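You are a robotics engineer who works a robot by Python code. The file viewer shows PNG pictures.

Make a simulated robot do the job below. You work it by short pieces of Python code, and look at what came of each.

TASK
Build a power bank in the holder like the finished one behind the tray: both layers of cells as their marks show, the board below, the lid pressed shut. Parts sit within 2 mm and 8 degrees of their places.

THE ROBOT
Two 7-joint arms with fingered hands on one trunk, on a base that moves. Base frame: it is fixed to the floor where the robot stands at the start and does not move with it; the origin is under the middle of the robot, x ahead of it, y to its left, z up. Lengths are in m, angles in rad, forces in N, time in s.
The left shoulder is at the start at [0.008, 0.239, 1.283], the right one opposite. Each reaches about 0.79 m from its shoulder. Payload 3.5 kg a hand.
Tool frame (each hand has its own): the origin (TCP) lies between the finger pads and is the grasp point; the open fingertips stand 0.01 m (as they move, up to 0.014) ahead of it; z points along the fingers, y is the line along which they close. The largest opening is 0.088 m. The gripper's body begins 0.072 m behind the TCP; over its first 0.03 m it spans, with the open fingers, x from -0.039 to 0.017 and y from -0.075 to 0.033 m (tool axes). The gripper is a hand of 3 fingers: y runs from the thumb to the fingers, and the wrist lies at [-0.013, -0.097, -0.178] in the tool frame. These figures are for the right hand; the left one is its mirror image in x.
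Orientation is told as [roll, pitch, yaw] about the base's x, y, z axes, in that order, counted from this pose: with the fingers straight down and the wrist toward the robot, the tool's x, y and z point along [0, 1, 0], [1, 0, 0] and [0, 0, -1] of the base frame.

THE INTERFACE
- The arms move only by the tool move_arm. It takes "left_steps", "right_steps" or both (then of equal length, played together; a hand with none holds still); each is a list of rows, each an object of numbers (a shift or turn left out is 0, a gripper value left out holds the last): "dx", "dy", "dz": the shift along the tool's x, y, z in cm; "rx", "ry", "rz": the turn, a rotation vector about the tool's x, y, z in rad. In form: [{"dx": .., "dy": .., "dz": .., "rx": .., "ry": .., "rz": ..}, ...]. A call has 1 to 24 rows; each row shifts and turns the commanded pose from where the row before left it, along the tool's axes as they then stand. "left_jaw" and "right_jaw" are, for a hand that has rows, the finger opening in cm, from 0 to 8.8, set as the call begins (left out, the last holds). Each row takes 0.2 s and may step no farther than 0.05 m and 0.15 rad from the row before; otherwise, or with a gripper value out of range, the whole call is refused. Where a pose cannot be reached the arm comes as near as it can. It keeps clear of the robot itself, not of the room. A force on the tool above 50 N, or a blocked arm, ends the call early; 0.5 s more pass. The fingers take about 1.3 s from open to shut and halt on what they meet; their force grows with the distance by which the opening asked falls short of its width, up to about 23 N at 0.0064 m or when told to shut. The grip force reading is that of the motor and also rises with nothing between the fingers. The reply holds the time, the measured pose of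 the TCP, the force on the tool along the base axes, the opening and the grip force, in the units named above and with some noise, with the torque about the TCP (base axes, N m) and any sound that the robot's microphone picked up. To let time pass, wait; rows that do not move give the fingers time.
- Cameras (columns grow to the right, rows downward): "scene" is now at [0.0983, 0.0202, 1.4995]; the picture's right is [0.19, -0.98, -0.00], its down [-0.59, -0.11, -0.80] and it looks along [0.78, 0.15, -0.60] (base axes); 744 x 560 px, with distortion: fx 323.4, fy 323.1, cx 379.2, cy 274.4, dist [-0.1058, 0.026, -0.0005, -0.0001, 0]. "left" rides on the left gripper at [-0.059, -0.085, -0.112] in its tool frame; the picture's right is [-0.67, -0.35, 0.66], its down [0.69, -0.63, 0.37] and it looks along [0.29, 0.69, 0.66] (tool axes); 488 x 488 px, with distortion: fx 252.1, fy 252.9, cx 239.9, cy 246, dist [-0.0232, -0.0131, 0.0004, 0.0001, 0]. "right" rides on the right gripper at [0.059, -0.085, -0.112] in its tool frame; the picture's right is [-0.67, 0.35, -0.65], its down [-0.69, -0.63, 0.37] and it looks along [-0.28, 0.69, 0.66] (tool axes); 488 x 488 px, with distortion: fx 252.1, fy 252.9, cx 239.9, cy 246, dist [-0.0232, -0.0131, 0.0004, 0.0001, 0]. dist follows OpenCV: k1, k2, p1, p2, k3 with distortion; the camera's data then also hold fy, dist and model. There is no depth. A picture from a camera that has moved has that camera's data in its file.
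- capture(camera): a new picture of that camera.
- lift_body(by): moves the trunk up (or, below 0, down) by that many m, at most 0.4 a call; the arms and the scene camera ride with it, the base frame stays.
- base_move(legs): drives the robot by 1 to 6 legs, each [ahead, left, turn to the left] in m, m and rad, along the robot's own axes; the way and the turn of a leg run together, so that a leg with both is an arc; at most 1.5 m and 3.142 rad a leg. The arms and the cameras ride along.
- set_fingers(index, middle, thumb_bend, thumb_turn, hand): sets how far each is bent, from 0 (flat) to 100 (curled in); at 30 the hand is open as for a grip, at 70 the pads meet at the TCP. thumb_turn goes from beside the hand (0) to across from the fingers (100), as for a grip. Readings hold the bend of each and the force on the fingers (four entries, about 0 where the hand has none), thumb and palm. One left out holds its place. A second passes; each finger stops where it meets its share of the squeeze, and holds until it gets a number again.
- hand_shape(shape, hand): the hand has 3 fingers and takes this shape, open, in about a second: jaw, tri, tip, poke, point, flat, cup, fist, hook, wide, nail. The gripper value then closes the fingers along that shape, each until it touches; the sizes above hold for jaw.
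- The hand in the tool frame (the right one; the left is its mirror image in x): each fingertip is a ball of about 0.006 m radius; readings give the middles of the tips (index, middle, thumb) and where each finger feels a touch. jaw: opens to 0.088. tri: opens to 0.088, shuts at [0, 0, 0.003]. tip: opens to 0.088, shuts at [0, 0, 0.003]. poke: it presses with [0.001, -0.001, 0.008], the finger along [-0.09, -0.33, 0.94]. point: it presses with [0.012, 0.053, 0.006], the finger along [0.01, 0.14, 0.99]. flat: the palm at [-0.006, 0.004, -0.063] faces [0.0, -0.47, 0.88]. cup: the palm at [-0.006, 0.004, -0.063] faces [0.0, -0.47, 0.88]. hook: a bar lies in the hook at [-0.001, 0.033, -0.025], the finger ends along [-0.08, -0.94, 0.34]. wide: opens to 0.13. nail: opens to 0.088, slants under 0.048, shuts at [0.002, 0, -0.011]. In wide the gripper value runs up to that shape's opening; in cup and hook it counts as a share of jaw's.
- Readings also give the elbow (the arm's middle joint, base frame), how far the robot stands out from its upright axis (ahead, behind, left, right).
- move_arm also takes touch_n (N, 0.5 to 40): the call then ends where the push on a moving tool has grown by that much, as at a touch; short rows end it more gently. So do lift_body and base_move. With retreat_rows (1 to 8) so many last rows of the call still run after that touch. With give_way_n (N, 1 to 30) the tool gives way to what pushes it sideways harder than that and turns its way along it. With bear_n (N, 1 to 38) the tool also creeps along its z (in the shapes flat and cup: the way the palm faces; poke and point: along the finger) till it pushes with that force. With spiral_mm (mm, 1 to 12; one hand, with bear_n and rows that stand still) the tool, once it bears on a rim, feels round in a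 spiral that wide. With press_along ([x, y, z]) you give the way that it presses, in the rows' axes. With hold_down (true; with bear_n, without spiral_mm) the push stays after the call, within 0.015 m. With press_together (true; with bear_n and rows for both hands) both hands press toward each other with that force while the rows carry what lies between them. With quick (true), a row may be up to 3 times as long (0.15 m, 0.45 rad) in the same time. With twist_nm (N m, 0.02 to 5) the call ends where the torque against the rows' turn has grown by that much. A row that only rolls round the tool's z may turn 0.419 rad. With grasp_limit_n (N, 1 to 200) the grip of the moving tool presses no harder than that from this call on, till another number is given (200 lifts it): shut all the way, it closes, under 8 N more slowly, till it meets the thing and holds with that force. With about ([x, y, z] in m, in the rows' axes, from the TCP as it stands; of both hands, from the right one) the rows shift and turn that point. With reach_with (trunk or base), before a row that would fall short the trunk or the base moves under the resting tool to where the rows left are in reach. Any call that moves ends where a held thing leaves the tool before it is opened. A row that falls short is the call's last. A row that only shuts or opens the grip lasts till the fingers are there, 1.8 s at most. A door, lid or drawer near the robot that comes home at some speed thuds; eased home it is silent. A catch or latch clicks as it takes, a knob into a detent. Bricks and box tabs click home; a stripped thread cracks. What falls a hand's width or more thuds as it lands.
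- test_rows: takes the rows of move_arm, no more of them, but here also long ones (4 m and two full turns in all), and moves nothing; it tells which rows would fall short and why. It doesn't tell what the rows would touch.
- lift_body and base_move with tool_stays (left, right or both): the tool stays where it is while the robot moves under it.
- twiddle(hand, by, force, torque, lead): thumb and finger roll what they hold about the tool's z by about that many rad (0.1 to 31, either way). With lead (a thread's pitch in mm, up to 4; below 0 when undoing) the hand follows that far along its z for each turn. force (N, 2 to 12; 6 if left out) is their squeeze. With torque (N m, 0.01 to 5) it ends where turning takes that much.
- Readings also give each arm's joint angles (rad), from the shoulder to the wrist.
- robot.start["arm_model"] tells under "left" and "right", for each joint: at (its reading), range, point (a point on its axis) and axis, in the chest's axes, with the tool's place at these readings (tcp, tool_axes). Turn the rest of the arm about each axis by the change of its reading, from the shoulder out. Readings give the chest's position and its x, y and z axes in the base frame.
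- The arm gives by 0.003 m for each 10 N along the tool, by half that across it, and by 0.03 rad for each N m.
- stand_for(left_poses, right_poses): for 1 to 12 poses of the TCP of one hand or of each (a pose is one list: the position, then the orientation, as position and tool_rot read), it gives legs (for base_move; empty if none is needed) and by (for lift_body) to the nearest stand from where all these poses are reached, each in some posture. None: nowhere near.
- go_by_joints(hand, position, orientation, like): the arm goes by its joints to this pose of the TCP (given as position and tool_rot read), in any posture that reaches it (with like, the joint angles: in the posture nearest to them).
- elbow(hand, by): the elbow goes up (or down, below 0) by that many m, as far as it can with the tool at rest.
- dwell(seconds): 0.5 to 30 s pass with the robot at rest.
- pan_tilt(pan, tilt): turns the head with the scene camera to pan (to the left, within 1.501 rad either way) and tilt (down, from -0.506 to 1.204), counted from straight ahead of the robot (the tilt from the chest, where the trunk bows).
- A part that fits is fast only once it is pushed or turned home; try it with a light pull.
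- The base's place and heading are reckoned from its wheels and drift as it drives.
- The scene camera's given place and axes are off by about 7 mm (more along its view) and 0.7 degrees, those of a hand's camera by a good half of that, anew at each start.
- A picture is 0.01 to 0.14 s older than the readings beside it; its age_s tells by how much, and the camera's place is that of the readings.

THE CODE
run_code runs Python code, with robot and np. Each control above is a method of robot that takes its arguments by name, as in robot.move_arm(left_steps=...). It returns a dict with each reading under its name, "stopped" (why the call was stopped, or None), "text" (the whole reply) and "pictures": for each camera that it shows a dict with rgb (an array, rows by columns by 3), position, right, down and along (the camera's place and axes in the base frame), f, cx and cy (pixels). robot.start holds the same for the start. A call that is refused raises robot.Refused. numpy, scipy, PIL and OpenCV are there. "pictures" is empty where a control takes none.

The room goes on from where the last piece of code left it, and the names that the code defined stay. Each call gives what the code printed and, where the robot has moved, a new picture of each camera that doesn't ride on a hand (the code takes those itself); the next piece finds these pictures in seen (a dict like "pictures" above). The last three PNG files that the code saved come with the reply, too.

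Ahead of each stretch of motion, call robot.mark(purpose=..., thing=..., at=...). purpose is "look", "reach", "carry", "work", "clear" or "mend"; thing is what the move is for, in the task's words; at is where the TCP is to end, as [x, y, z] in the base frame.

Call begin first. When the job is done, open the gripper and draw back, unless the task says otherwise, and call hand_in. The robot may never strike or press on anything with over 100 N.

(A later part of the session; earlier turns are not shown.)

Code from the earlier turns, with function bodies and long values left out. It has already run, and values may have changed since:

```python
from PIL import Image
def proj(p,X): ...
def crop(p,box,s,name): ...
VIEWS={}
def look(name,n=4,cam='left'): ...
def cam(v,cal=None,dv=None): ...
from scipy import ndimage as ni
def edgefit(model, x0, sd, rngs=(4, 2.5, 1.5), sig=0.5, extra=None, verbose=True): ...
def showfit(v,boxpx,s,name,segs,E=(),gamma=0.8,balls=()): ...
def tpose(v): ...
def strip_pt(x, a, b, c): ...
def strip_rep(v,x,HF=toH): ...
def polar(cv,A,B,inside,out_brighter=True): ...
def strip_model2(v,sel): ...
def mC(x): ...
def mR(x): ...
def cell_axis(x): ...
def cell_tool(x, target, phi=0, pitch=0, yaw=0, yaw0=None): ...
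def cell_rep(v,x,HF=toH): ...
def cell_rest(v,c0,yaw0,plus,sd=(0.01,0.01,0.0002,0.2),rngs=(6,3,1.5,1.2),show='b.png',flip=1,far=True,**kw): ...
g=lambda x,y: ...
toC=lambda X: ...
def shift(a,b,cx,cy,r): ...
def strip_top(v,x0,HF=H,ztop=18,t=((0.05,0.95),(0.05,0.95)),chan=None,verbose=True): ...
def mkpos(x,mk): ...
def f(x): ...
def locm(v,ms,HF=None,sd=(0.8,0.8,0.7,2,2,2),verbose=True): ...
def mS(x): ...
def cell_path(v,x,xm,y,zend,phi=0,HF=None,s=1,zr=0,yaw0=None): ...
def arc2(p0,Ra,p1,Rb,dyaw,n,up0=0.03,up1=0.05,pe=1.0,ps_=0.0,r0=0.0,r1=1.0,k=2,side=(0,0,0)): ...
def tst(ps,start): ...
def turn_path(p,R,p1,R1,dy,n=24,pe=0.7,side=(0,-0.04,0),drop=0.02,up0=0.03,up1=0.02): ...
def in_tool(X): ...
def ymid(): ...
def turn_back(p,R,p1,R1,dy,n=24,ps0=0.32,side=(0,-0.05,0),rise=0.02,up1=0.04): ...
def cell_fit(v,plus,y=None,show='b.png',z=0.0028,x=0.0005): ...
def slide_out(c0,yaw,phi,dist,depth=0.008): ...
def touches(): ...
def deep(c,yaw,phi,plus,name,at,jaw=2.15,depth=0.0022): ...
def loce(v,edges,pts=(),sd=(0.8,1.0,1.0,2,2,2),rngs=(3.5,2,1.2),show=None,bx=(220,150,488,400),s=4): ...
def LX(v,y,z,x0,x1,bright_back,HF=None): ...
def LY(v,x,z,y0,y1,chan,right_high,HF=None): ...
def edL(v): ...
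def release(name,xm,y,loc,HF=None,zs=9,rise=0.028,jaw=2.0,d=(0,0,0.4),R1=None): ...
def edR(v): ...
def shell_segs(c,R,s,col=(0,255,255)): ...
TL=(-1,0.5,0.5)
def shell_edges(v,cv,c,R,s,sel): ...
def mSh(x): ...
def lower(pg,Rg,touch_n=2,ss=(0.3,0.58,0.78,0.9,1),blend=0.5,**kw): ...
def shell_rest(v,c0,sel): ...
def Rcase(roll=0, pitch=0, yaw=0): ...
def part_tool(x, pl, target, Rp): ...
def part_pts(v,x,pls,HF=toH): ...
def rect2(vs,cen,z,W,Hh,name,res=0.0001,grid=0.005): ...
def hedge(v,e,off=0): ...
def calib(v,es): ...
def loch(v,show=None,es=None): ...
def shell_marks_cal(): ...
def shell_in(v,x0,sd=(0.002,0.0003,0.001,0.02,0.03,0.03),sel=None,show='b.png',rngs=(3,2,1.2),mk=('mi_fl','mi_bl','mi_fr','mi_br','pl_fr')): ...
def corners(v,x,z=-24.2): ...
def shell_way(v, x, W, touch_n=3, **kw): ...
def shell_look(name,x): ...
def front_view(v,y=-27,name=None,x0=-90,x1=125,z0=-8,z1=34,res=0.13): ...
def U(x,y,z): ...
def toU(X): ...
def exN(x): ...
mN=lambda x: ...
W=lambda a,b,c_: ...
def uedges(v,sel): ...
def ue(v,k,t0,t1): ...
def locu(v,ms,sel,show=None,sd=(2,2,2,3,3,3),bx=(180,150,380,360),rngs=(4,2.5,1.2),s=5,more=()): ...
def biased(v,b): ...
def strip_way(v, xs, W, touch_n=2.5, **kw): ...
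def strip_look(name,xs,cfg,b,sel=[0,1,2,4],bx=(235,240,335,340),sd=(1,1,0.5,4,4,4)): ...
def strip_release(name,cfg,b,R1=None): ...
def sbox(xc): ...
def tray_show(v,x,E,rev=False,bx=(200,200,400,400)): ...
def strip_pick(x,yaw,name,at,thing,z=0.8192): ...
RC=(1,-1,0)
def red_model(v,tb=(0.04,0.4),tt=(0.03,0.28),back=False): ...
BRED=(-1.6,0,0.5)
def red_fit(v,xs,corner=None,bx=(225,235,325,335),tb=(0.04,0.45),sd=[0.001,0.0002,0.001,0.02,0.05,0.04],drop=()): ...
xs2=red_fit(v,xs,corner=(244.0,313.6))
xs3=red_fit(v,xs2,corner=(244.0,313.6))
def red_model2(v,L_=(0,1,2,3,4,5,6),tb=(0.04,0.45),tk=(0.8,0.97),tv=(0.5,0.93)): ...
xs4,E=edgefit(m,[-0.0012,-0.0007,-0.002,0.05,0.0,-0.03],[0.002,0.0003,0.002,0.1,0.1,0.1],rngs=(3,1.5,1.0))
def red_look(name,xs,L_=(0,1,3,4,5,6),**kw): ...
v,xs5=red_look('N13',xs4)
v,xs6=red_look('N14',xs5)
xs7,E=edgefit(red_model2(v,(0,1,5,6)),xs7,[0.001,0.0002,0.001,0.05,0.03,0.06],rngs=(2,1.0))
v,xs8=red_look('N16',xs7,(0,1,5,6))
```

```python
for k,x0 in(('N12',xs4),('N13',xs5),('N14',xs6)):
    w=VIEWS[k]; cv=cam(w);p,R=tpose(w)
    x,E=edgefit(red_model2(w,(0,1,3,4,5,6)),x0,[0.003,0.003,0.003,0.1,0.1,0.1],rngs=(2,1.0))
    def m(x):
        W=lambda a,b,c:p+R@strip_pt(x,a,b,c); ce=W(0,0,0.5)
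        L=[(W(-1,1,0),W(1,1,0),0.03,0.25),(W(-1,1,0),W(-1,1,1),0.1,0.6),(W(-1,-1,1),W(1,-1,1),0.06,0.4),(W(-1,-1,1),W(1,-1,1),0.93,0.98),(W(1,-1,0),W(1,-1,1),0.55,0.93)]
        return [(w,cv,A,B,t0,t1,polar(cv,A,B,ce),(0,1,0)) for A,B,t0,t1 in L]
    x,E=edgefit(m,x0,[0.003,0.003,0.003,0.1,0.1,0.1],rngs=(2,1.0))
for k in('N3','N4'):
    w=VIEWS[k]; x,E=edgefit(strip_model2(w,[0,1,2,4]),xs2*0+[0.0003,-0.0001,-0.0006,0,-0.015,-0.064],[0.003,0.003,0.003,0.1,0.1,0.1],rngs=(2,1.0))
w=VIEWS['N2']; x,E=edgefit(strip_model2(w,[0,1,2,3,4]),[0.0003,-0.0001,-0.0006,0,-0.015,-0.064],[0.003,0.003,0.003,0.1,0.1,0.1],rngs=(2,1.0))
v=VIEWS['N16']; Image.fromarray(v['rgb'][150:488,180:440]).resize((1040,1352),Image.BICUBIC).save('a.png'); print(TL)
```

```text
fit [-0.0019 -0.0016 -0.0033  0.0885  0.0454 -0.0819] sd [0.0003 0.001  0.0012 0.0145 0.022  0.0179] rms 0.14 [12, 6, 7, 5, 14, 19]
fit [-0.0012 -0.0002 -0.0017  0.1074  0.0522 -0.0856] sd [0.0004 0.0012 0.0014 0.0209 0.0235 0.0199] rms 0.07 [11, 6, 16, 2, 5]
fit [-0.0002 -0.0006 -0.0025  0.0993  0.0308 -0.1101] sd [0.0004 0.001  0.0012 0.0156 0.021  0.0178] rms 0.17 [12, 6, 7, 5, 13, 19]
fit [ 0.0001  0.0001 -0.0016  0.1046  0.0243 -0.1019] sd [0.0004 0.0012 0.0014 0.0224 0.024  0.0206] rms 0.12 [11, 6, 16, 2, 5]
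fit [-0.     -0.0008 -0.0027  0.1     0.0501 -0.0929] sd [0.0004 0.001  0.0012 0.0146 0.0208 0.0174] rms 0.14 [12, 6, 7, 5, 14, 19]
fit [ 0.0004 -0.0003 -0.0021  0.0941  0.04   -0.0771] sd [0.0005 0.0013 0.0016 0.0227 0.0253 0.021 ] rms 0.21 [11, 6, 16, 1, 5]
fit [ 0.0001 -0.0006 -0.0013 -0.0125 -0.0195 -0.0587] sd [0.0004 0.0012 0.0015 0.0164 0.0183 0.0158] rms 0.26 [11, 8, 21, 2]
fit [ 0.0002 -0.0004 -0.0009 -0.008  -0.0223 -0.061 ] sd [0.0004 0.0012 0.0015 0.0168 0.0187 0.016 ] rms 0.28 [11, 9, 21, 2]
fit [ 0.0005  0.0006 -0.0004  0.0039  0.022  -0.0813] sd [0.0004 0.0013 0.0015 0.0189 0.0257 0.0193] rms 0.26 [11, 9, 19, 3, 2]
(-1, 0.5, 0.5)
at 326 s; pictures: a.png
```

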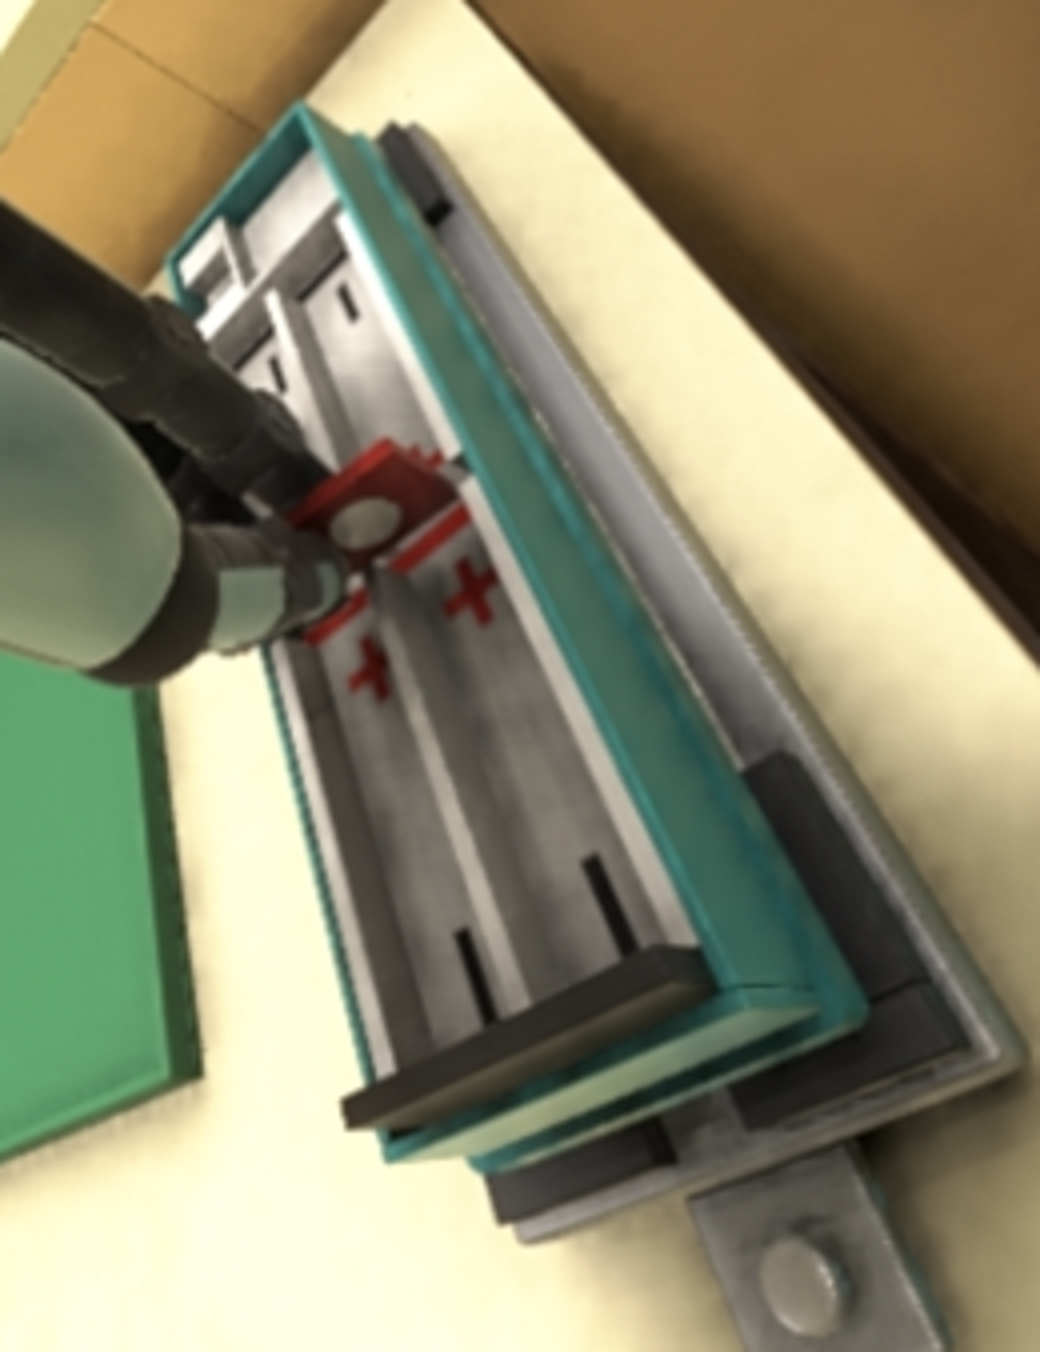

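```python
def ured(v):
    cv=cam(v); out=[]
    def add(a,b,ins,bright_out,ch=None,t=(0,1)):
        A,B=U(*a),U(*b); e=(A,B,*t,polar(cv,A,B,U(*ins),bright_out)); out.append(e+((ch,) if ch else ()))
    for x0,x1 in((-62,-5),(6,48)): add((x0,-24.05,9.2),(x1,-24.05,9.2),((x0+x1)/2,-25,9.2),False,TL)
    add((-60,26.15,9.2),(-8,26.15,9.2),(-30,0,9.2),False,TL)
    add((109.95,-22,9.2),(109.95,20,9.2),(90,0,9.2),False,TL)
    add((-1.6,-14,0),(-1.6,-3,0),(0,-8,0),False,RC); add((-1.6,9,0),(-1.6,17,0),(0,12,0),False,RC)
    for yc in(-11.13,11.13):
        for s in(-1,1):
            add((-12.2+s*1.05,yc+2.5,0),(-12.2+s*1.05,yc+4.6,0),(-12.2,yc+3.5,0),False,RC)
            add((-12.2+s*5.3,yc-0.6,0),(-12.2+s*5.3,yc+0.6,0),(-12.2,yc,0),False,RC)
            add((-60,yc+s*1.05,0),(-54.5,yc+s*1.05,0),(-57,yc,0),True)
        add((-53.2,yc-0.6,0),(-53.2,yc+0.6,0),(-57,yc,0),True)
    add((-2.2,-23.6,8.9),(-2.2,-21.4,8.9),(-5,-22.5,8.9),False); add((2.2,-23.6,8.9),(2.2,-21.4,8.9),(5,-22.5,8.9),False); add((-2.2,21.4,8.9),(-2.2,23.6,8.9),(-5,22.5,8.9),False)
    add((-75.15,-22,9.2),(-75.15,18,9.2),(-74,0,9.2),True)
    return out
def locr(v,show=None):
    v['dv']=np.zeros(6); loce(v,ured(v),sd=(1.5,1.5,1.5,4,4,4),rngs=(3,2,1.2),show=show,bx=(220,240,400,450),s=6)
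for k in('N11','N12','N13','N14','N15','N16'): locr(VIEWS[k],'a.png' if k=='N16' else None)
```

```text
dv [-0.03 -0.08  0.18] [-1.9  0.7 -0.2] [71, 30, 59, 28, 10, 6, 2, 2, 8, 2, 2, 8, 2, 2, 2, 7, 2, 2, 7, 2, 2, 2, 2, 52]
dv [-0.48  0.33 -0.23] [-2.3  1.2 -1.3] [71, 29, 60, 28, 10, 6, 2, 2, 8, 2, 2, 8, 2, 2, 2, 7, 2, 2, 7, 2, 2, 2, 2, 53]
dv [-0.51  0.9   0.07] [-1.   2.  -2.1] [68, 27, 59, 24, 10, 7, 2, 2, 8, 2, 2, 8, 2, 2, 2, 7, 2, 2, 7, 2, 2, 2, 2, 58]
dv [ 0.85  0.69 -0.82] [-1.1  2.  -2.3] [67, 26, 59, 22, 10, 7, 2, 2, 8, 2, 2, 8, 2, 2, 2, 7, 2, 2, 7, 2, 2, 2, 2, 58]
dv [ 0.1   0.7  -0.02] [-1.3  0.8 -0.9] [68, 26, 60, 20, 10, 7, 2, 2, 8, 2, 2, 8, 2, 2, 2, 7, 2, 2, 7, 2, 2, 2, 2, 59]
dv [ 0.22  0.54 -1.06] [-2.8  2.9 -1.4] [73, 30, 59, 28, 10, 6, 2, 2, 8, 2, 2, 8, 2, 2, 2, 7, 2, 2, 7, 2, 2, 2, 2, 51]
at 326 s; pictures: a.png
```

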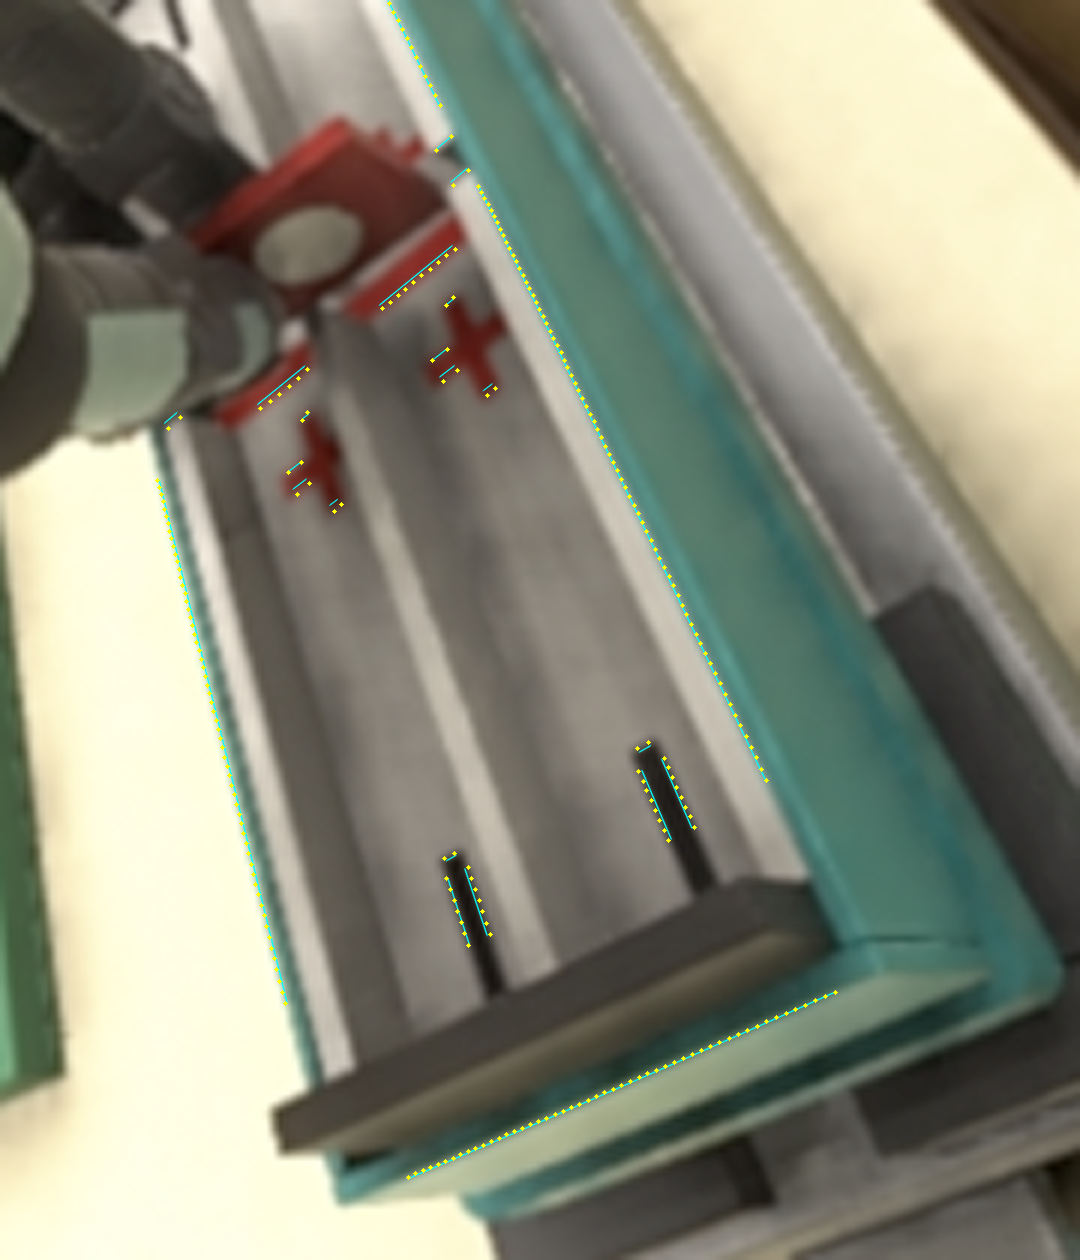

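```python
def disc_uv(v,u0):
    im=v['rgb'].astype(float); yy,xx=np.mgrid[0:488,0:488]; w=im[...,1]-0.55*im[...,0]
    m=(xx-u0[0])**2+(yy-u0[1])**2<12**2; pk=np.median(w[(xx-u0[0])**2+(yy-u0[1])**2<3**2]); bg=np.percentile(w[m],15); th=(pk+bg)/2
    lab,_=ni.label(ni.binary_opening((w>th)&m,iterations=2)); k=ni.binary_dilation(lab==lab[int(round(u0[1])),int(round(u0[0]))],iterations=1)
    ww=np.clip((w-bg)/(pk-bg),0,1)*k; ww=np.clip((ww-0.3)/0.4,0,1); return np.array([(ww*xx).sum(),(ww*yy).sum()])/ww.sum(),ww.sum()
res={}
for k,x0 in(('N12',xs4),('N13',xs5),('N14',xs6)):
    w=VIEWS[k]; cv=cam(w);p,R=tpose(w); x0=np.array(x0); x0[1]=-0.0002
    x,E=edgefit(red_model2(w,(0,1,3,4,5,6)),x0,[0.003,0.0001,0.003,0.1,0.1,0.1],rngs=(2,1.0),verbose=False); res[k]=x
    u0=proj(cv,p+R@strip_pt(x,-11.13/23.25,-1,0.5))[0]; u,a=disc_uv(w,u0); print(k,x.round(4),u-u0,a); strip_rep(w,x,toU)
```

```text
N12 [-0.0015 -0.0002 -0.0017  0.1057  0.0714 -0.1032] [-0.0932  0.2045] 186.75017818959373
bottom front [  2.3  -19.43   5.25] bottom back [-3.69 26.09 12.67] top mid [ 0.29  0.58 26.62]
N13 [-0.0001 -0.0002 -0.002   0.1049  0.0382 -0.1164] [0.1319 0.0359] 182.5539517274018
bottom front [  1.02 -17.95   6.24] bottom back [-0.33 28.18 11.92] top mid [ 0.29  2.93 26.84]
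N14 [ 0.0001 -0.0002 -0.002   0.1072  0.0607 -0.1018] [0.0787 0.3005] 179.55625088723798
bottom front [ -0.31 -19.55   5.51] bottom back [-0.28 26.43 12.41] top mid [-0.19  0.78 26.66]
at 326 s; pictures: none, as the robot has not moved
```

```python
def red_fit3(v,x0,ytop=-0.0005,back=False,front=(0.03,0.16),show=True):
    cv=cam(v);p,R=tpose(v); x0=np.array(x0,float); x0[1]=ytop
    m0=red_model2(v,(0,5,6)+((3,4) if back else ()))
    def m(x):
        W=lambda a,b,c:p+R@strip_pt(x,a,b,c); out=m0(x)
        A,B=W(-1,1,0),W(-1,1,1); out.append((v,cv,A,B,*front,polar(cv,A,B,W(0,0,0.5),False),RC))
        A,B=W(-1,-1,0),W(-1,-1,1); out.append((v,cv,A,B,0.15,0.85,polar(cv,A,B,W(0,-1,0.5),True),(0.5,0.5,0)))
        return out
    D=lambda x:proj(cv,p+R@strip_pt(x,-11.13/23.25,-1,0.5))[0]
    u,a=disc_uv(v,D(x0)); u=u-[0.04,0.18]
    x,E=edgefit(m,x0,[0.002,0.0001,0.002,0.05,0.05,0.08],rngs=(2.5,1.5,1.0),extra=lambda x:(D(x)-u)/0.12,verbose=False)
    print('in hand',(x[:3]*1000).round(2),x[3:].round(3),[len(e) for e in E],(D(x)-u).round(2),'corner',proj(cv,p+R@strip_pt(x,1,-1,1))[0].round(1)); strip_rep(v,x,toU)
    a_,b_=[toU(p+R@strip_pt(x,s,0,1)) for s in(-1,1)]; print('  at the divider',(a_+(b_-a_)*(-a_[1])/(b_[1]-a_[1])).round(2))
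    if show:
        sl=[(U(a,b,8.9),U(a,b*1.17,8.9)) for a in(-2.2,2.2) for b in(-20.6,20.6)]+[(U(a,-1.7,8.9),U(a,1.7,8.9)) for a in(-2.2,2.2)]
        showfit(v,np.array((225,235,325,335)),9,'a.png',[(e[2],e[3]) for e in m(x)]+sl,E); crop(v,(225,235,325,335),9,'b.png')
    return x
for k,x0,b in(('N11',xs3,False),('N12',res['N12'],True),('N13',res['N13'],True),('N14',res['N14'],True),('N14',res['N14'],False),('N15',xs7,False),('N16',xs7,False)):
    print(k); xs8=red_fit3(VIEWS[k],x0,back=b,show=k=='N16')
```

```text
N11
in hand [-1.44 -0.51 -1.09] [ 0.061  0.048 -0.029] [12, 13, 19, 2, 5] [ 0.02 -0.09] corner [242.8 315.6]
bottom front [  1.61 -20.91   8.89] bottom back [-0.97 25.14 14.78] top mid [ 0.81 -0.13 29.59]
  at the divider [ 0.44  0.   11.57]
N12
in hand [-1.72 -0.53 -2.13] [ 0.102  0.07  -0.102] [12, 14, 19, 7, 5, 2, 9] [ 0.22 -0.11] corner [242.6 318. ]
bottom front [  2.   -19.73   5.65] bottom back [-3.94 25.8  12.99] top mid [-0.04  0.31 26.99]
  at the divider [-0.57  0.    8.83]
N13
in hand [-0.41 -0.52 -2.37] [ 0.101  0.039 -0.118] [12, 14, 19, 7, 5, 2, 9] [ 0.1  -0.06] corner [242.5 319.2]
bottom front [  0.73 -18.27   6.57] bottom back [-0.68 27.86 12.26] top mid [-0.09  2.6  27.18]
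  at the divider [0.17 0.   8.82]
N14
in hand [-0.07 -0.52 -2.42] [ 0.104  0.058 -0.1  ] [12, 14, 19, 7, 5, 2, 9] [ 0.06 -0.21] corner [241.1 319.3]
bottom front [ -0.65 -19.83   5.9 ] bottom back [-0.55 26.18 12.66] top mid [-0.56  0.57 26.99]
  at the divider [-0.61  0.    8.81]
N14
in hand [-0.09 -0.51 -2.5 ] [ 0.101  0.044 -0.083] [12, 13, 19, 2, 9] [ 0.1  -0.27] corner [241.3 318.6]
bottom front [ -1.05 -20.13   6.25] bottom back [-0.09 25.96 12.4 ] top mid [-0.57  0.55 27.07]
  at the divider [-0.63  0.    8.93]
N15
in hand [ 0.14 -0.51 -2.13] [0.09  0.048 0.089] [12, 13, 19, 2, 1] [-0.03 -0.11] corner [238.9 314.1]
bottom front [ -3.45 -18.95   5.98] bottom back [ 5.05 26.39 11.86] top mid [ 0.34  1.51 26.68]
  at the divider [0.1  0.   8.44]
N16
in hand [-0.22 -0.51 -1.95] [0.09  0.053 0.066] [12, 13, 18, 2, 5] [ 0.02 -0.06] corner [239.5 314.5]
bottom front [  0.72 -17.41   4.59] bottom back [-1.99 28.4  12.05] top mid [-0.65  2.61 25.98]
  at the divider [-0.31  0.    7.42]
at 326 s; pictures: a.png, b.png
```

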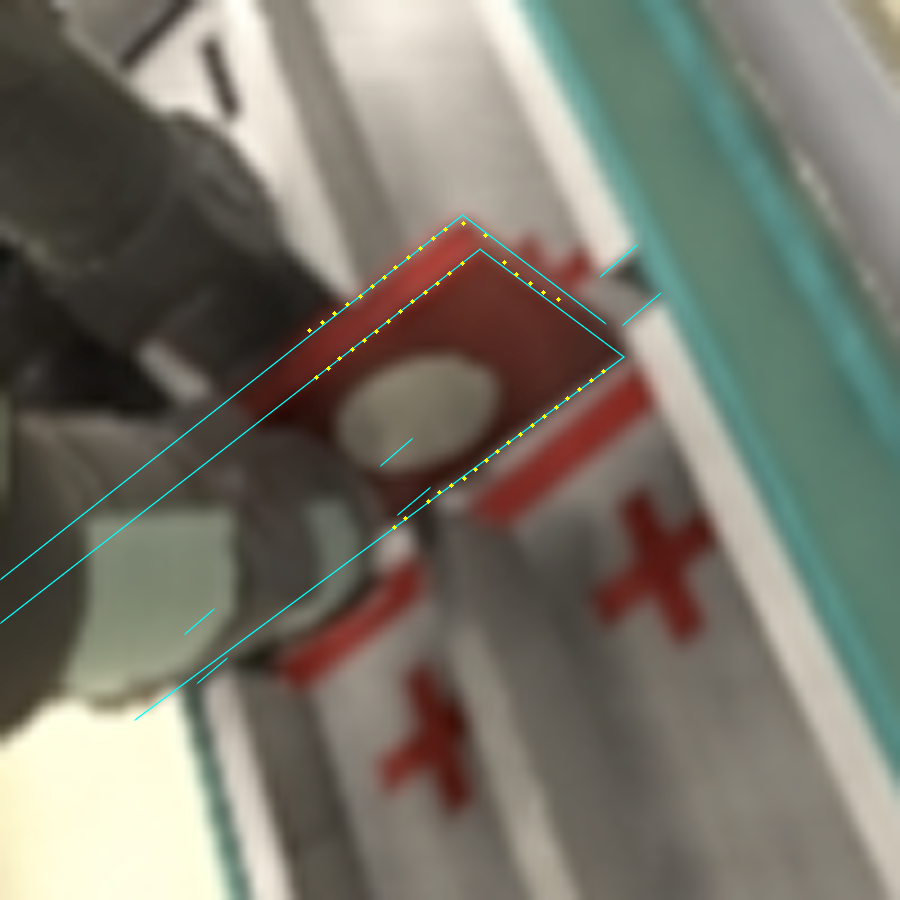

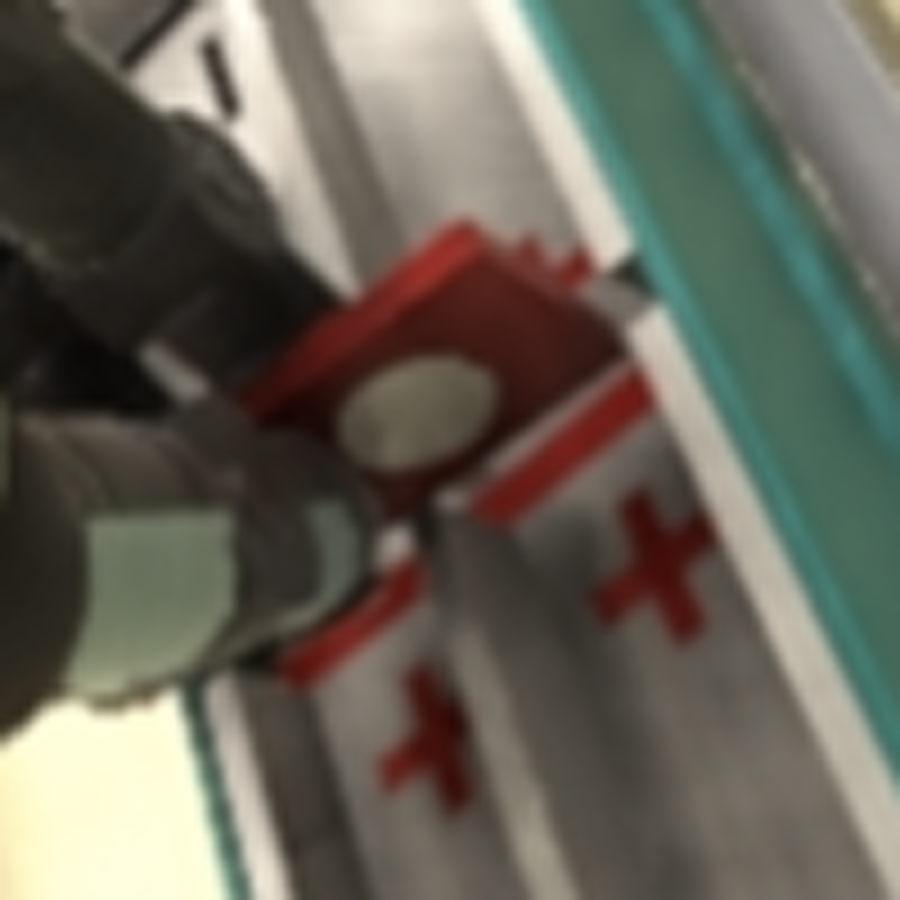

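```python
def red_fit4(v,x0,ytop=-0.0005,back=False,front=((0.03,0.2),(0.72,0.92)),show=True,sd=[0.002,0.0001,0.002,0.05,0.05,0.08]):
    cv=cam(v);p,R=tpose(v); x0=np.array(x0,float); x0[1]=ytop
    m0=red_model2(v,(0,5,6)+((3,4) if back else ()))
    def m(x):
        W=lambda a,b,c:p+R@strip_pt(x,a,b,c); out=m0(x); A,B=W(-1,1,0),W(-1,1,1)
        for t in front: out.append((v,cv,A,B,*t,polar(cv,A,B,W(0,0,0.5),False),RC))
        return out
    D=lambda x:proj(cv,p+R@strip_pt(x,-11.13/23.25,-1,0.5))[0]
    u,a=disc_uv(v,D(x0)); u=u-[0.04,0.18]
    x,E=edgefit(m,x0,sd,rngs=(2,1.0),extra=lambda x:(D(x)-u)/0.12,verbose=False)
    print('in hand',(x[:3]*1000).round(2),x[3:].round(3),[len(e) for e in E],(D(x)-u).round(2),'corner',proj(cv,p+R@strip_pt(x,1,-1,1))[0].round(1)); strip_rep(v,x,toU)
    a_,b_=[toU(p+R@strip_pt(x,s,0,1)) for s in(-1,1)]; print('  at the divider',(a_+(b_-a_)*(-a_[1])/(b_[1]-a_[1])).round(2))
    if show:
        W=lambda a,b,c:p+R@strip_pt(x,a,b,c)
        sl=[(U(a,b,8.9),U(a,b*1.17,8.9)) for a in(-2.2,2.2) for b in(-20.6,20.6)]+[(U(a,-1.7,8.9),U(a,1.7,8.9)) for a in(-2.2,2.2)]+[(W(-1,-1,0),W(-1,-1,1)),(W(1,-1,0),W(1,-1,1))]
        showfit(v,np.array((225,235,325,335)),9,'a.png',[(e[2],e[3]) for e in m(x)]+sl,E); crop(v,(225,235,325,335),9,'b.png')
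    return x
for k,x0 in(('N11',xs3),('N13',res['N13']),('N14',res['N14']),('N15',xs7),('N16',xs7)):
    print(k); xs8=red_fit4(VIEWS[k],x0,show=k=='N16')
```

```text
N11
in hand [-1.24 -0.5  -1.1 ] [0.057 0.006 0.008] [12, 13, 19, 2, 2] [-0.03 -0.03] corner [243.8 314.4]
bottom front [  0.85 -21.59   9.81] bottom back [-0.01 24.73 13.75] top mid [ 0.82  0.06 29.61]
  at the divider [ 0.45  0.   11.65]
N13
in hand [-0.45 -0.49 -2.35] [ 0.106  0.073 -0.148] [12, 14, 19, 2, 2] [-0.03  0.07] corner [241.7 320.2]
bottom front [  1.43 -17.58   5.88] bottom back [-1.49 28.27 13.07] top mid [-0.06  2.56 27.16]
  at the divider [0.31 0.   8.64]
N14
in hand [ 0.01 -0.5  -2.47] [ 0.104  0.061 -0.097] [12, 14, 19, 2, 2] [-0.08 -0.06] corner [240.8 319.2]
bottom front [ -0.71 -19.67   5.89] bottom back [-0.45 26.31 12.81] top mid [-0.53  0.65 27.05]
  at the divider [-0.6   0.    8.85]
N15
in hand [ 0.21 -0.5  -2.14] [0.089 0.028 0.105] [12, 13, 19, 2, 2] [-0.05 -0.09] corner [239.5 313.6]
bottom front [ -3.87 -19.2    6.4 ] bottom back [ 5.42 26.09 11.38] top mid [ 0.35  1.57 26.69]
  at the divider [0.07 0.   8.51]
N16
in hand [-0.05 -0.51 -1.93] [0.087 0.001 0.106] [12, 13, 19, 2, 1] [-0.   -0.03] corner [241.  313.2]
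bottom front [ -0.14 -18.31   5.6 ] bottom back [-0.89 27.89 10.79] top mid [-0.67  2.79 25.98]
  at the divider [-0.44  0.    7.66]
at 326 s; pictures: a.png, b.png
```

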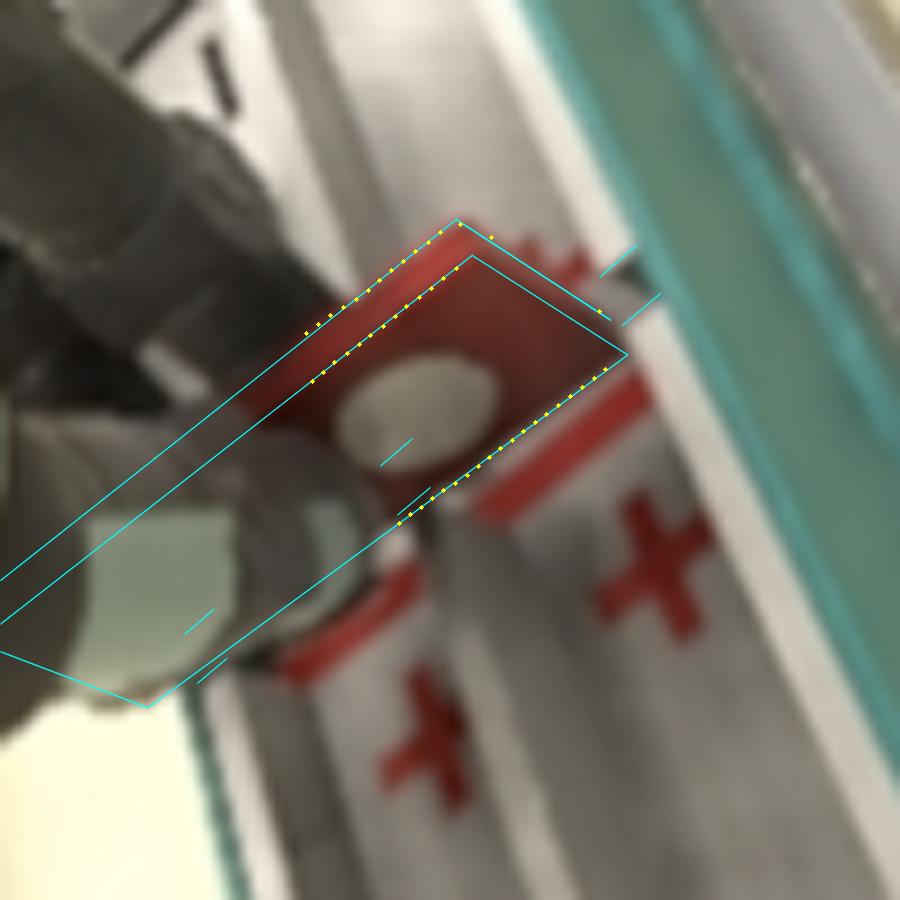

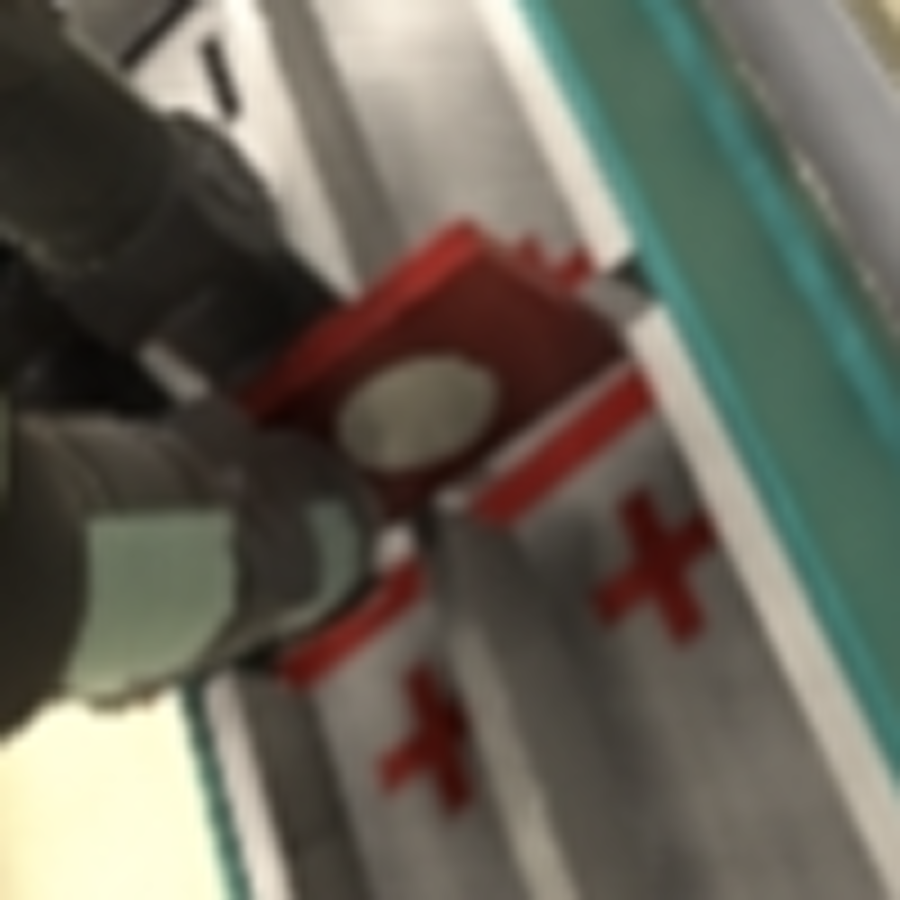

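```python
v=VIEWS['N16']; robot.mark(purpose='carry',thing='red contact strip',at=np.round(U(0,0,19),4).tolist())
strip_way(v,xs8,[(-1,0.15,-19.3,5.7,0.11),(-1,0.15,-20.8,5.7,0.11),(-1,0.15,-22.2,5.7,0.11),(-1,0.15,-23.3,5.8,0.1)],touch_n=2)
v=biased(look('N17',5),BRED); locr(v); xs9=red_fit4(v,xs8,front=((0.03,0.45),))
```

```text
t 327.2 stop: stopped in row 4 (left hand): the force on the tool changed by as much as was asked; the commanded pose now lies on the row's line, as far along as the tool got p [0.377  0.6449 0.8569] rpy [ 0.1064 -0.0964  0.0119] F [-0.4, 1.9, -0.6] M [0.04, 0.02, 0.01] w 0.0 g 12.1 elb [-0.0137, 0.6409, 0.9472]
   > left_touch: [[-0.0055, 0.0007, 0.0023], [0.0088, 0.002, 0.0037], [-0.0004, -0.0018, 0.0018]]
   > stopped in row 4 (left hand): the force on the tool changed by as much as was asked; the commanded pose now lies on the row's line, as far along as the tool got
tips [[-0.006, 0.0048, 0.004], [0.0094, 0.0055, 0.0024], [0.001, -0.0058, 0.0024]] ff [7.0, 4.7, 0.1, 0.1, 12.0, 0.0] q [0.469, 0.63, -0.555, 2.073, 1.007, -1.412, 0.485]
dv [ 0.48 -0.64 -0.44] [-3.3  1.4 -1.9] [73, 30, 60, 28, 10, 6, 2, 2, 8, 2, 2, 8, 2, 2, 2, 7, 2, 2, 7, 2, 2, 2, 2, 51]
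in hand [-0.92 -0.51 -2.68] [0.117 0.078 0.063] [12, 13, 19, 5] [ 0.05 -0.06] corner [238.6 314.5]
bottom front [  0.65 -19.66   5.65] bottom back [-1.25 26.02 14.11] top mid [ 0.37 -0.05 27.47]
  at the divider [-0.17  0.    9.29]
at 327 s; pictures: scene, a.png, b.png
```

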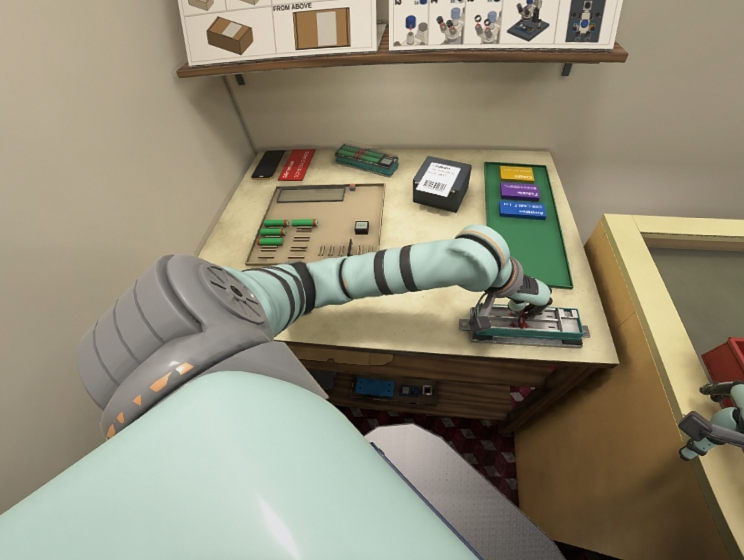

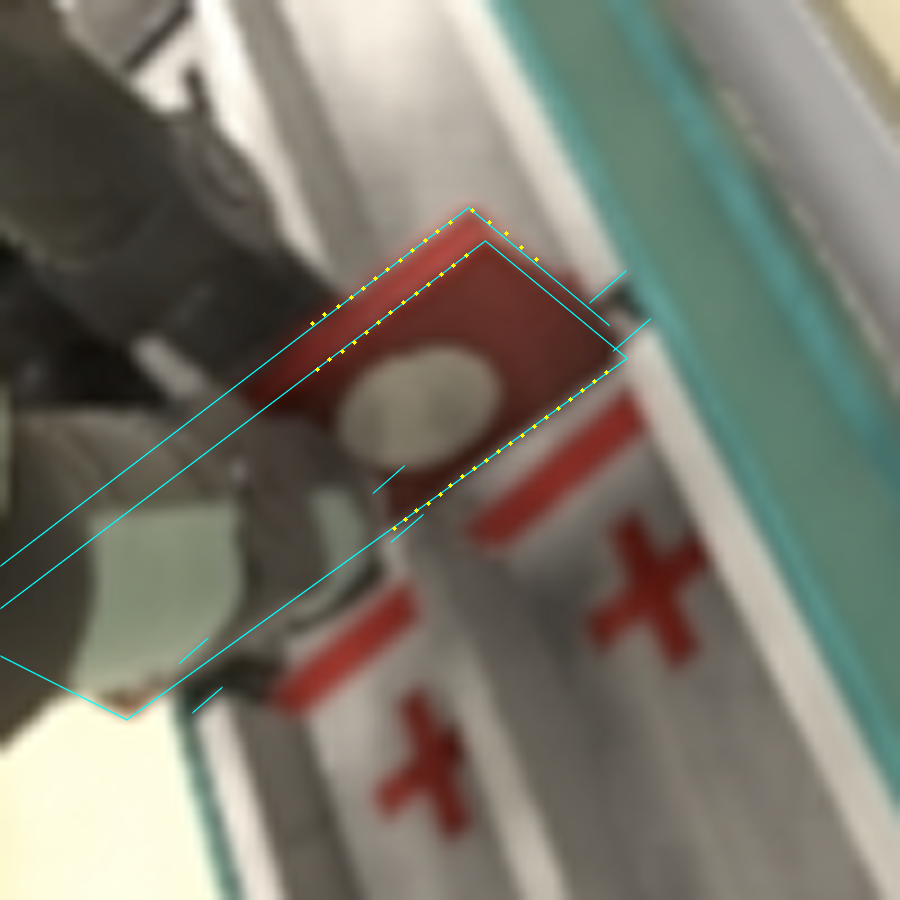

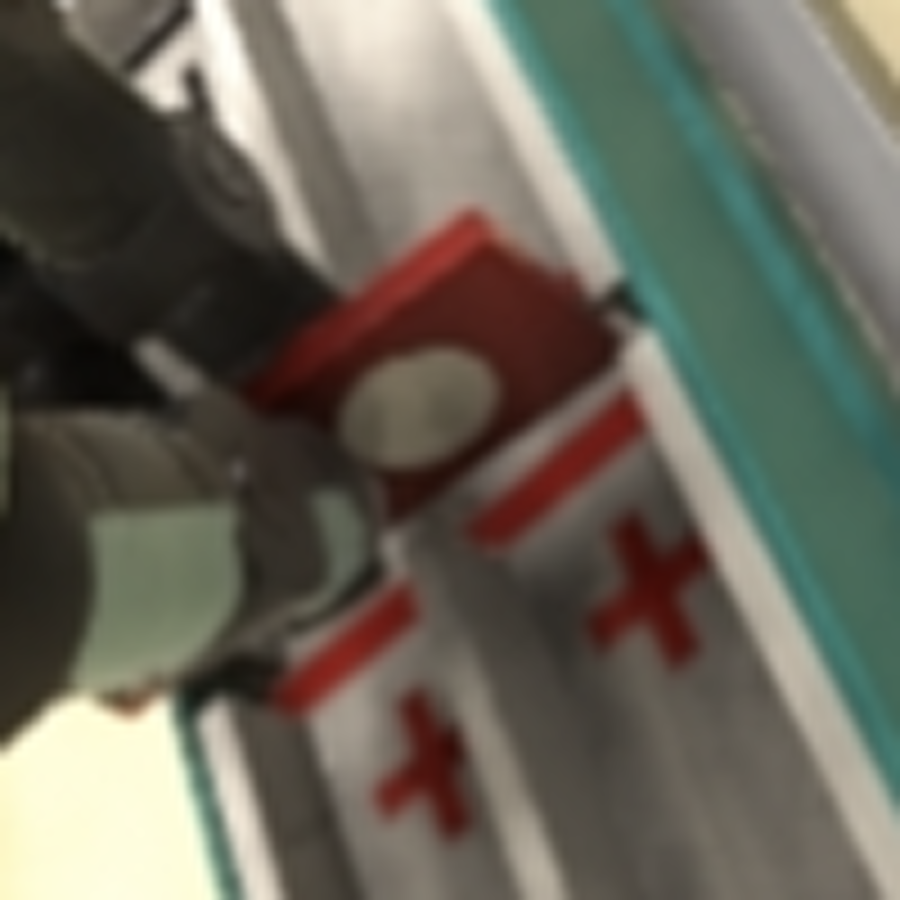

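```python
strip_way(v,xs9,[(-1,0.55,-18.7,5.6,0.17,0.035),(-1,0.0,-18.6,5.3,0.15,0.0)],touch_n=3)
v=biased(look('N18',5),BRED); locr(v); xs10=red_fit4(v,xs9,front=((0.03,0.3),(0.75,0.92)))
```

```text
t 328.0 stop: None p [0.376  0.6444 0.8548] rpy [ 0.0676 -0.1274 -0.0265] F [-0.7, 0.8, 0.0] M [0.02, -0.01, -0.01] w 0.0001 g 12.2 elb [-0.0233, 0.6443, 0.952]
   > left_touch: [[-0.0055, 0.0017, 0.003], [0.0081, 0.0014, 0.0024], [-0.001, -0.0015, 0.0023]]
tips [[-0.006, 0.0048, 0.004], [0.0094, 0.0055, 0.0024], [-0.0007, -0.006, 0.0026]] ff [7.2, 3.9, 0.0, 0.0, 11.6, 0.0] q [0.461, 0.654, -0.539, 2.051, 1.066, -1.326, 0.4]
dv [1.35 1.23 0.48] [-1.9  2.4 -0.2] [71, 28, 60, 28, 10, 7, 2, 2, 8, 2, 2, 8, 2, 2, 2, 7, 2, 2, 7, 2, 2, 2, 2, 55]
in hand [-1.01 -0.52 -3.26] [ 0.143  0.075 -0.007] [12, 14, 19, 3, 1] [ 0.01 -0.42] corner [239.3 316.7]
bottom front [  1.33 -19.24   5.88] bottom back [-2.14 26.68 12.34] top mid [ 0.08  1.26 26.84]
  at the divider [-0.13  0.    8.59]
at 328 s; pictures: scene, a.png, b.png
```

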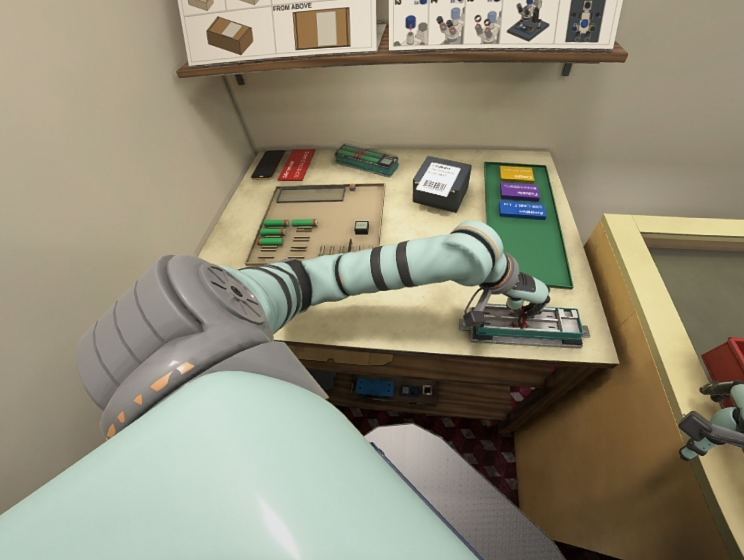

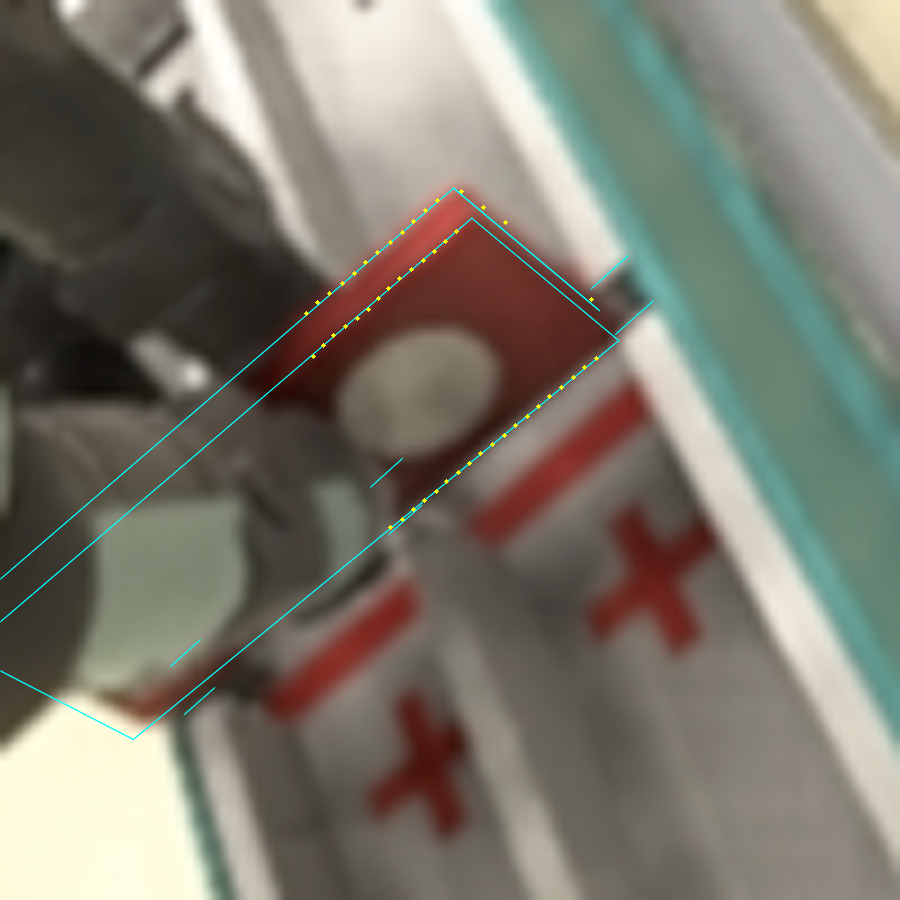

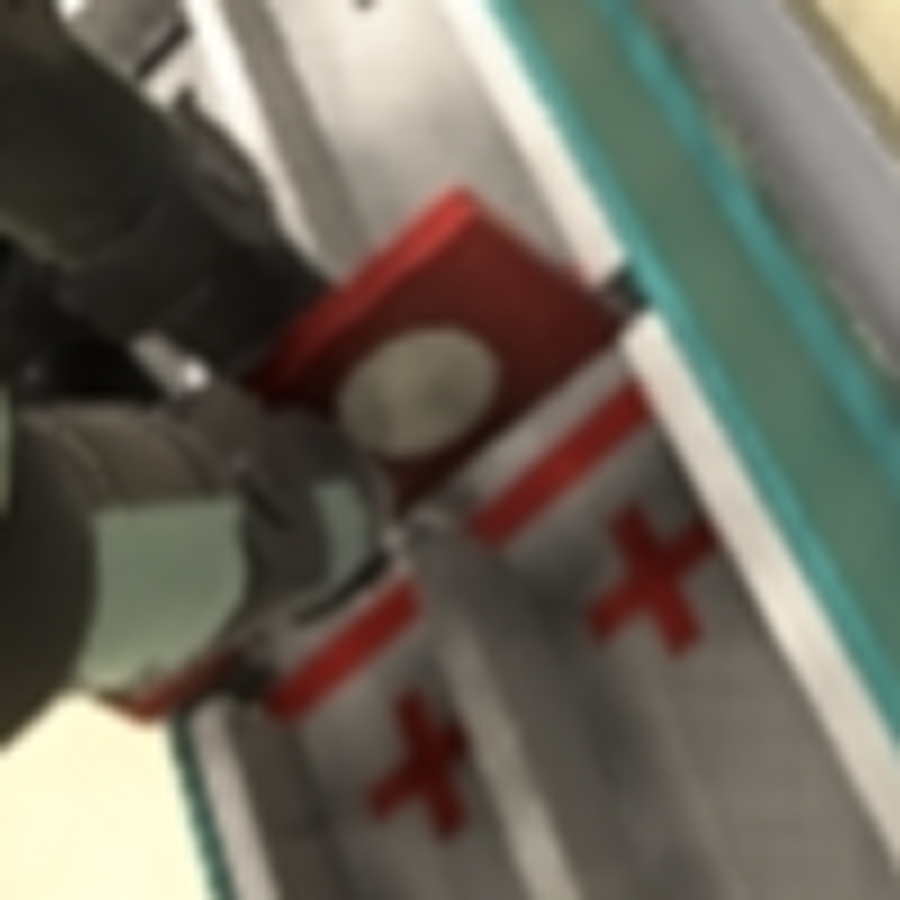

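```python
def red_fit5(v,x0,corner=None,ytop=-0.0005,front=((0.03,0.3),),show=True,sd=[0.002,0.0001,0.002,0.05,0.03,0.08]):
    cv=cam(v);p,R=tpose(v); x0=np.array(x0,float); x0[1]=ytop
    m0=red_model2(v,(0,5,6))
    def m(x):
        W=lambda a,b,c:p+R@strip_pt(x,a,b,c); out=m0(x); A,B=W(-1,1,0),W(-1,1,1)
        for t in front: out.append((v,cv,A,B,*t,polar(cv,A,B,W(0,0,0.5),False),RC))
        return out
    D=lambda x:proj(cv,p+R@strip_pt(x,-11.13/23.25,-1,0.5))[0]; K=lambda x:proj(cv,p+R@strip_pt(x,1,-1,1))[0]
    u,a=disc_uv(v,D(x0)); u=u-[0.04,0.18]
    x,E=edgefit(m,x0,sd,rngs=(2,1.0),extra=lambda x:np.r_[(D(x)-u)/0.15,(K(x)-corner)/0.15 if corner is not None else []],verbose=False)
    print('in hand',(x[:3]*1000).round(2),x[3:].round(3),[len(e) for e in E],(D(x)-u).round(2),'corner',K(x).round(1)); strip_rep(v,x,toU)
    a_,b_=[toU(p+R@strip_pt(x,s,0,1)) for s in(-1,1)]; print('  at the divider',(a_+(b_-a_)*(-a_[1])/(b_[1]-a_[1])).round(2))
    if show:
        W=lambda a,b,c:p+R@strip_pt(x,a,b,c)
        sl=[(U(a,b,8.9),U(a,b*1.17,8.9)) for a in(-2.2,2.2) for b in(-20.6,20.6)]+[(U(a,-1.7,8.9),U(a,1.7,8.9)) for a in(-2.2,2.2)]+[(W(-1,-1,0),W(-1,-1,1)),(W(1,-1,0),W(1,-1,1))]
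        showfit(v,np.array((225,235,325,335)),9,'a.png',[(e[2],e[3]) for e in m(x)]+sl,E); crop(v,(225,235,325,335),9,'b.png')
    return x
x17=red_fit5(VIEWS['N17'],[-0.001,0,-0.0025,0.11,0.04,0.08],corner=np.array([239.4,314.4]),show=False)
xs10=red_fit5(v,[-0.001,0,-0.003,0.13,0.03,0.02],corner=np.array([240.9,315.4]))
```

```text
in hand [-0.77 -0.51 -2.49] [0.116 0.059 0.069] [12, 13, 19, 3] [ 0.1  -0.05] corner [239.4 314.4]
bottom front [  0.56 -19.92   5.85] bottom back [-1.07 25.93 13.43] top mid [ 0.38  0.11 27.3 ]
  at the divider [-0.15  0.    9.15]
in hand [-1.25 -0.51 -3.13] [0.14  0.035 0.022] [12, 13, 19, 4] [ 0.05 -0.05] corner [240.9 315.4]
bottom front [  0.79 -20.26   6.52] bottom back [-1.28 25.95 11.25] top mid [ 0.12  1.04 26.69]
  at the divider [-0.12  0.    8.59]
at 328 s; pictures: a.png, b.png
```

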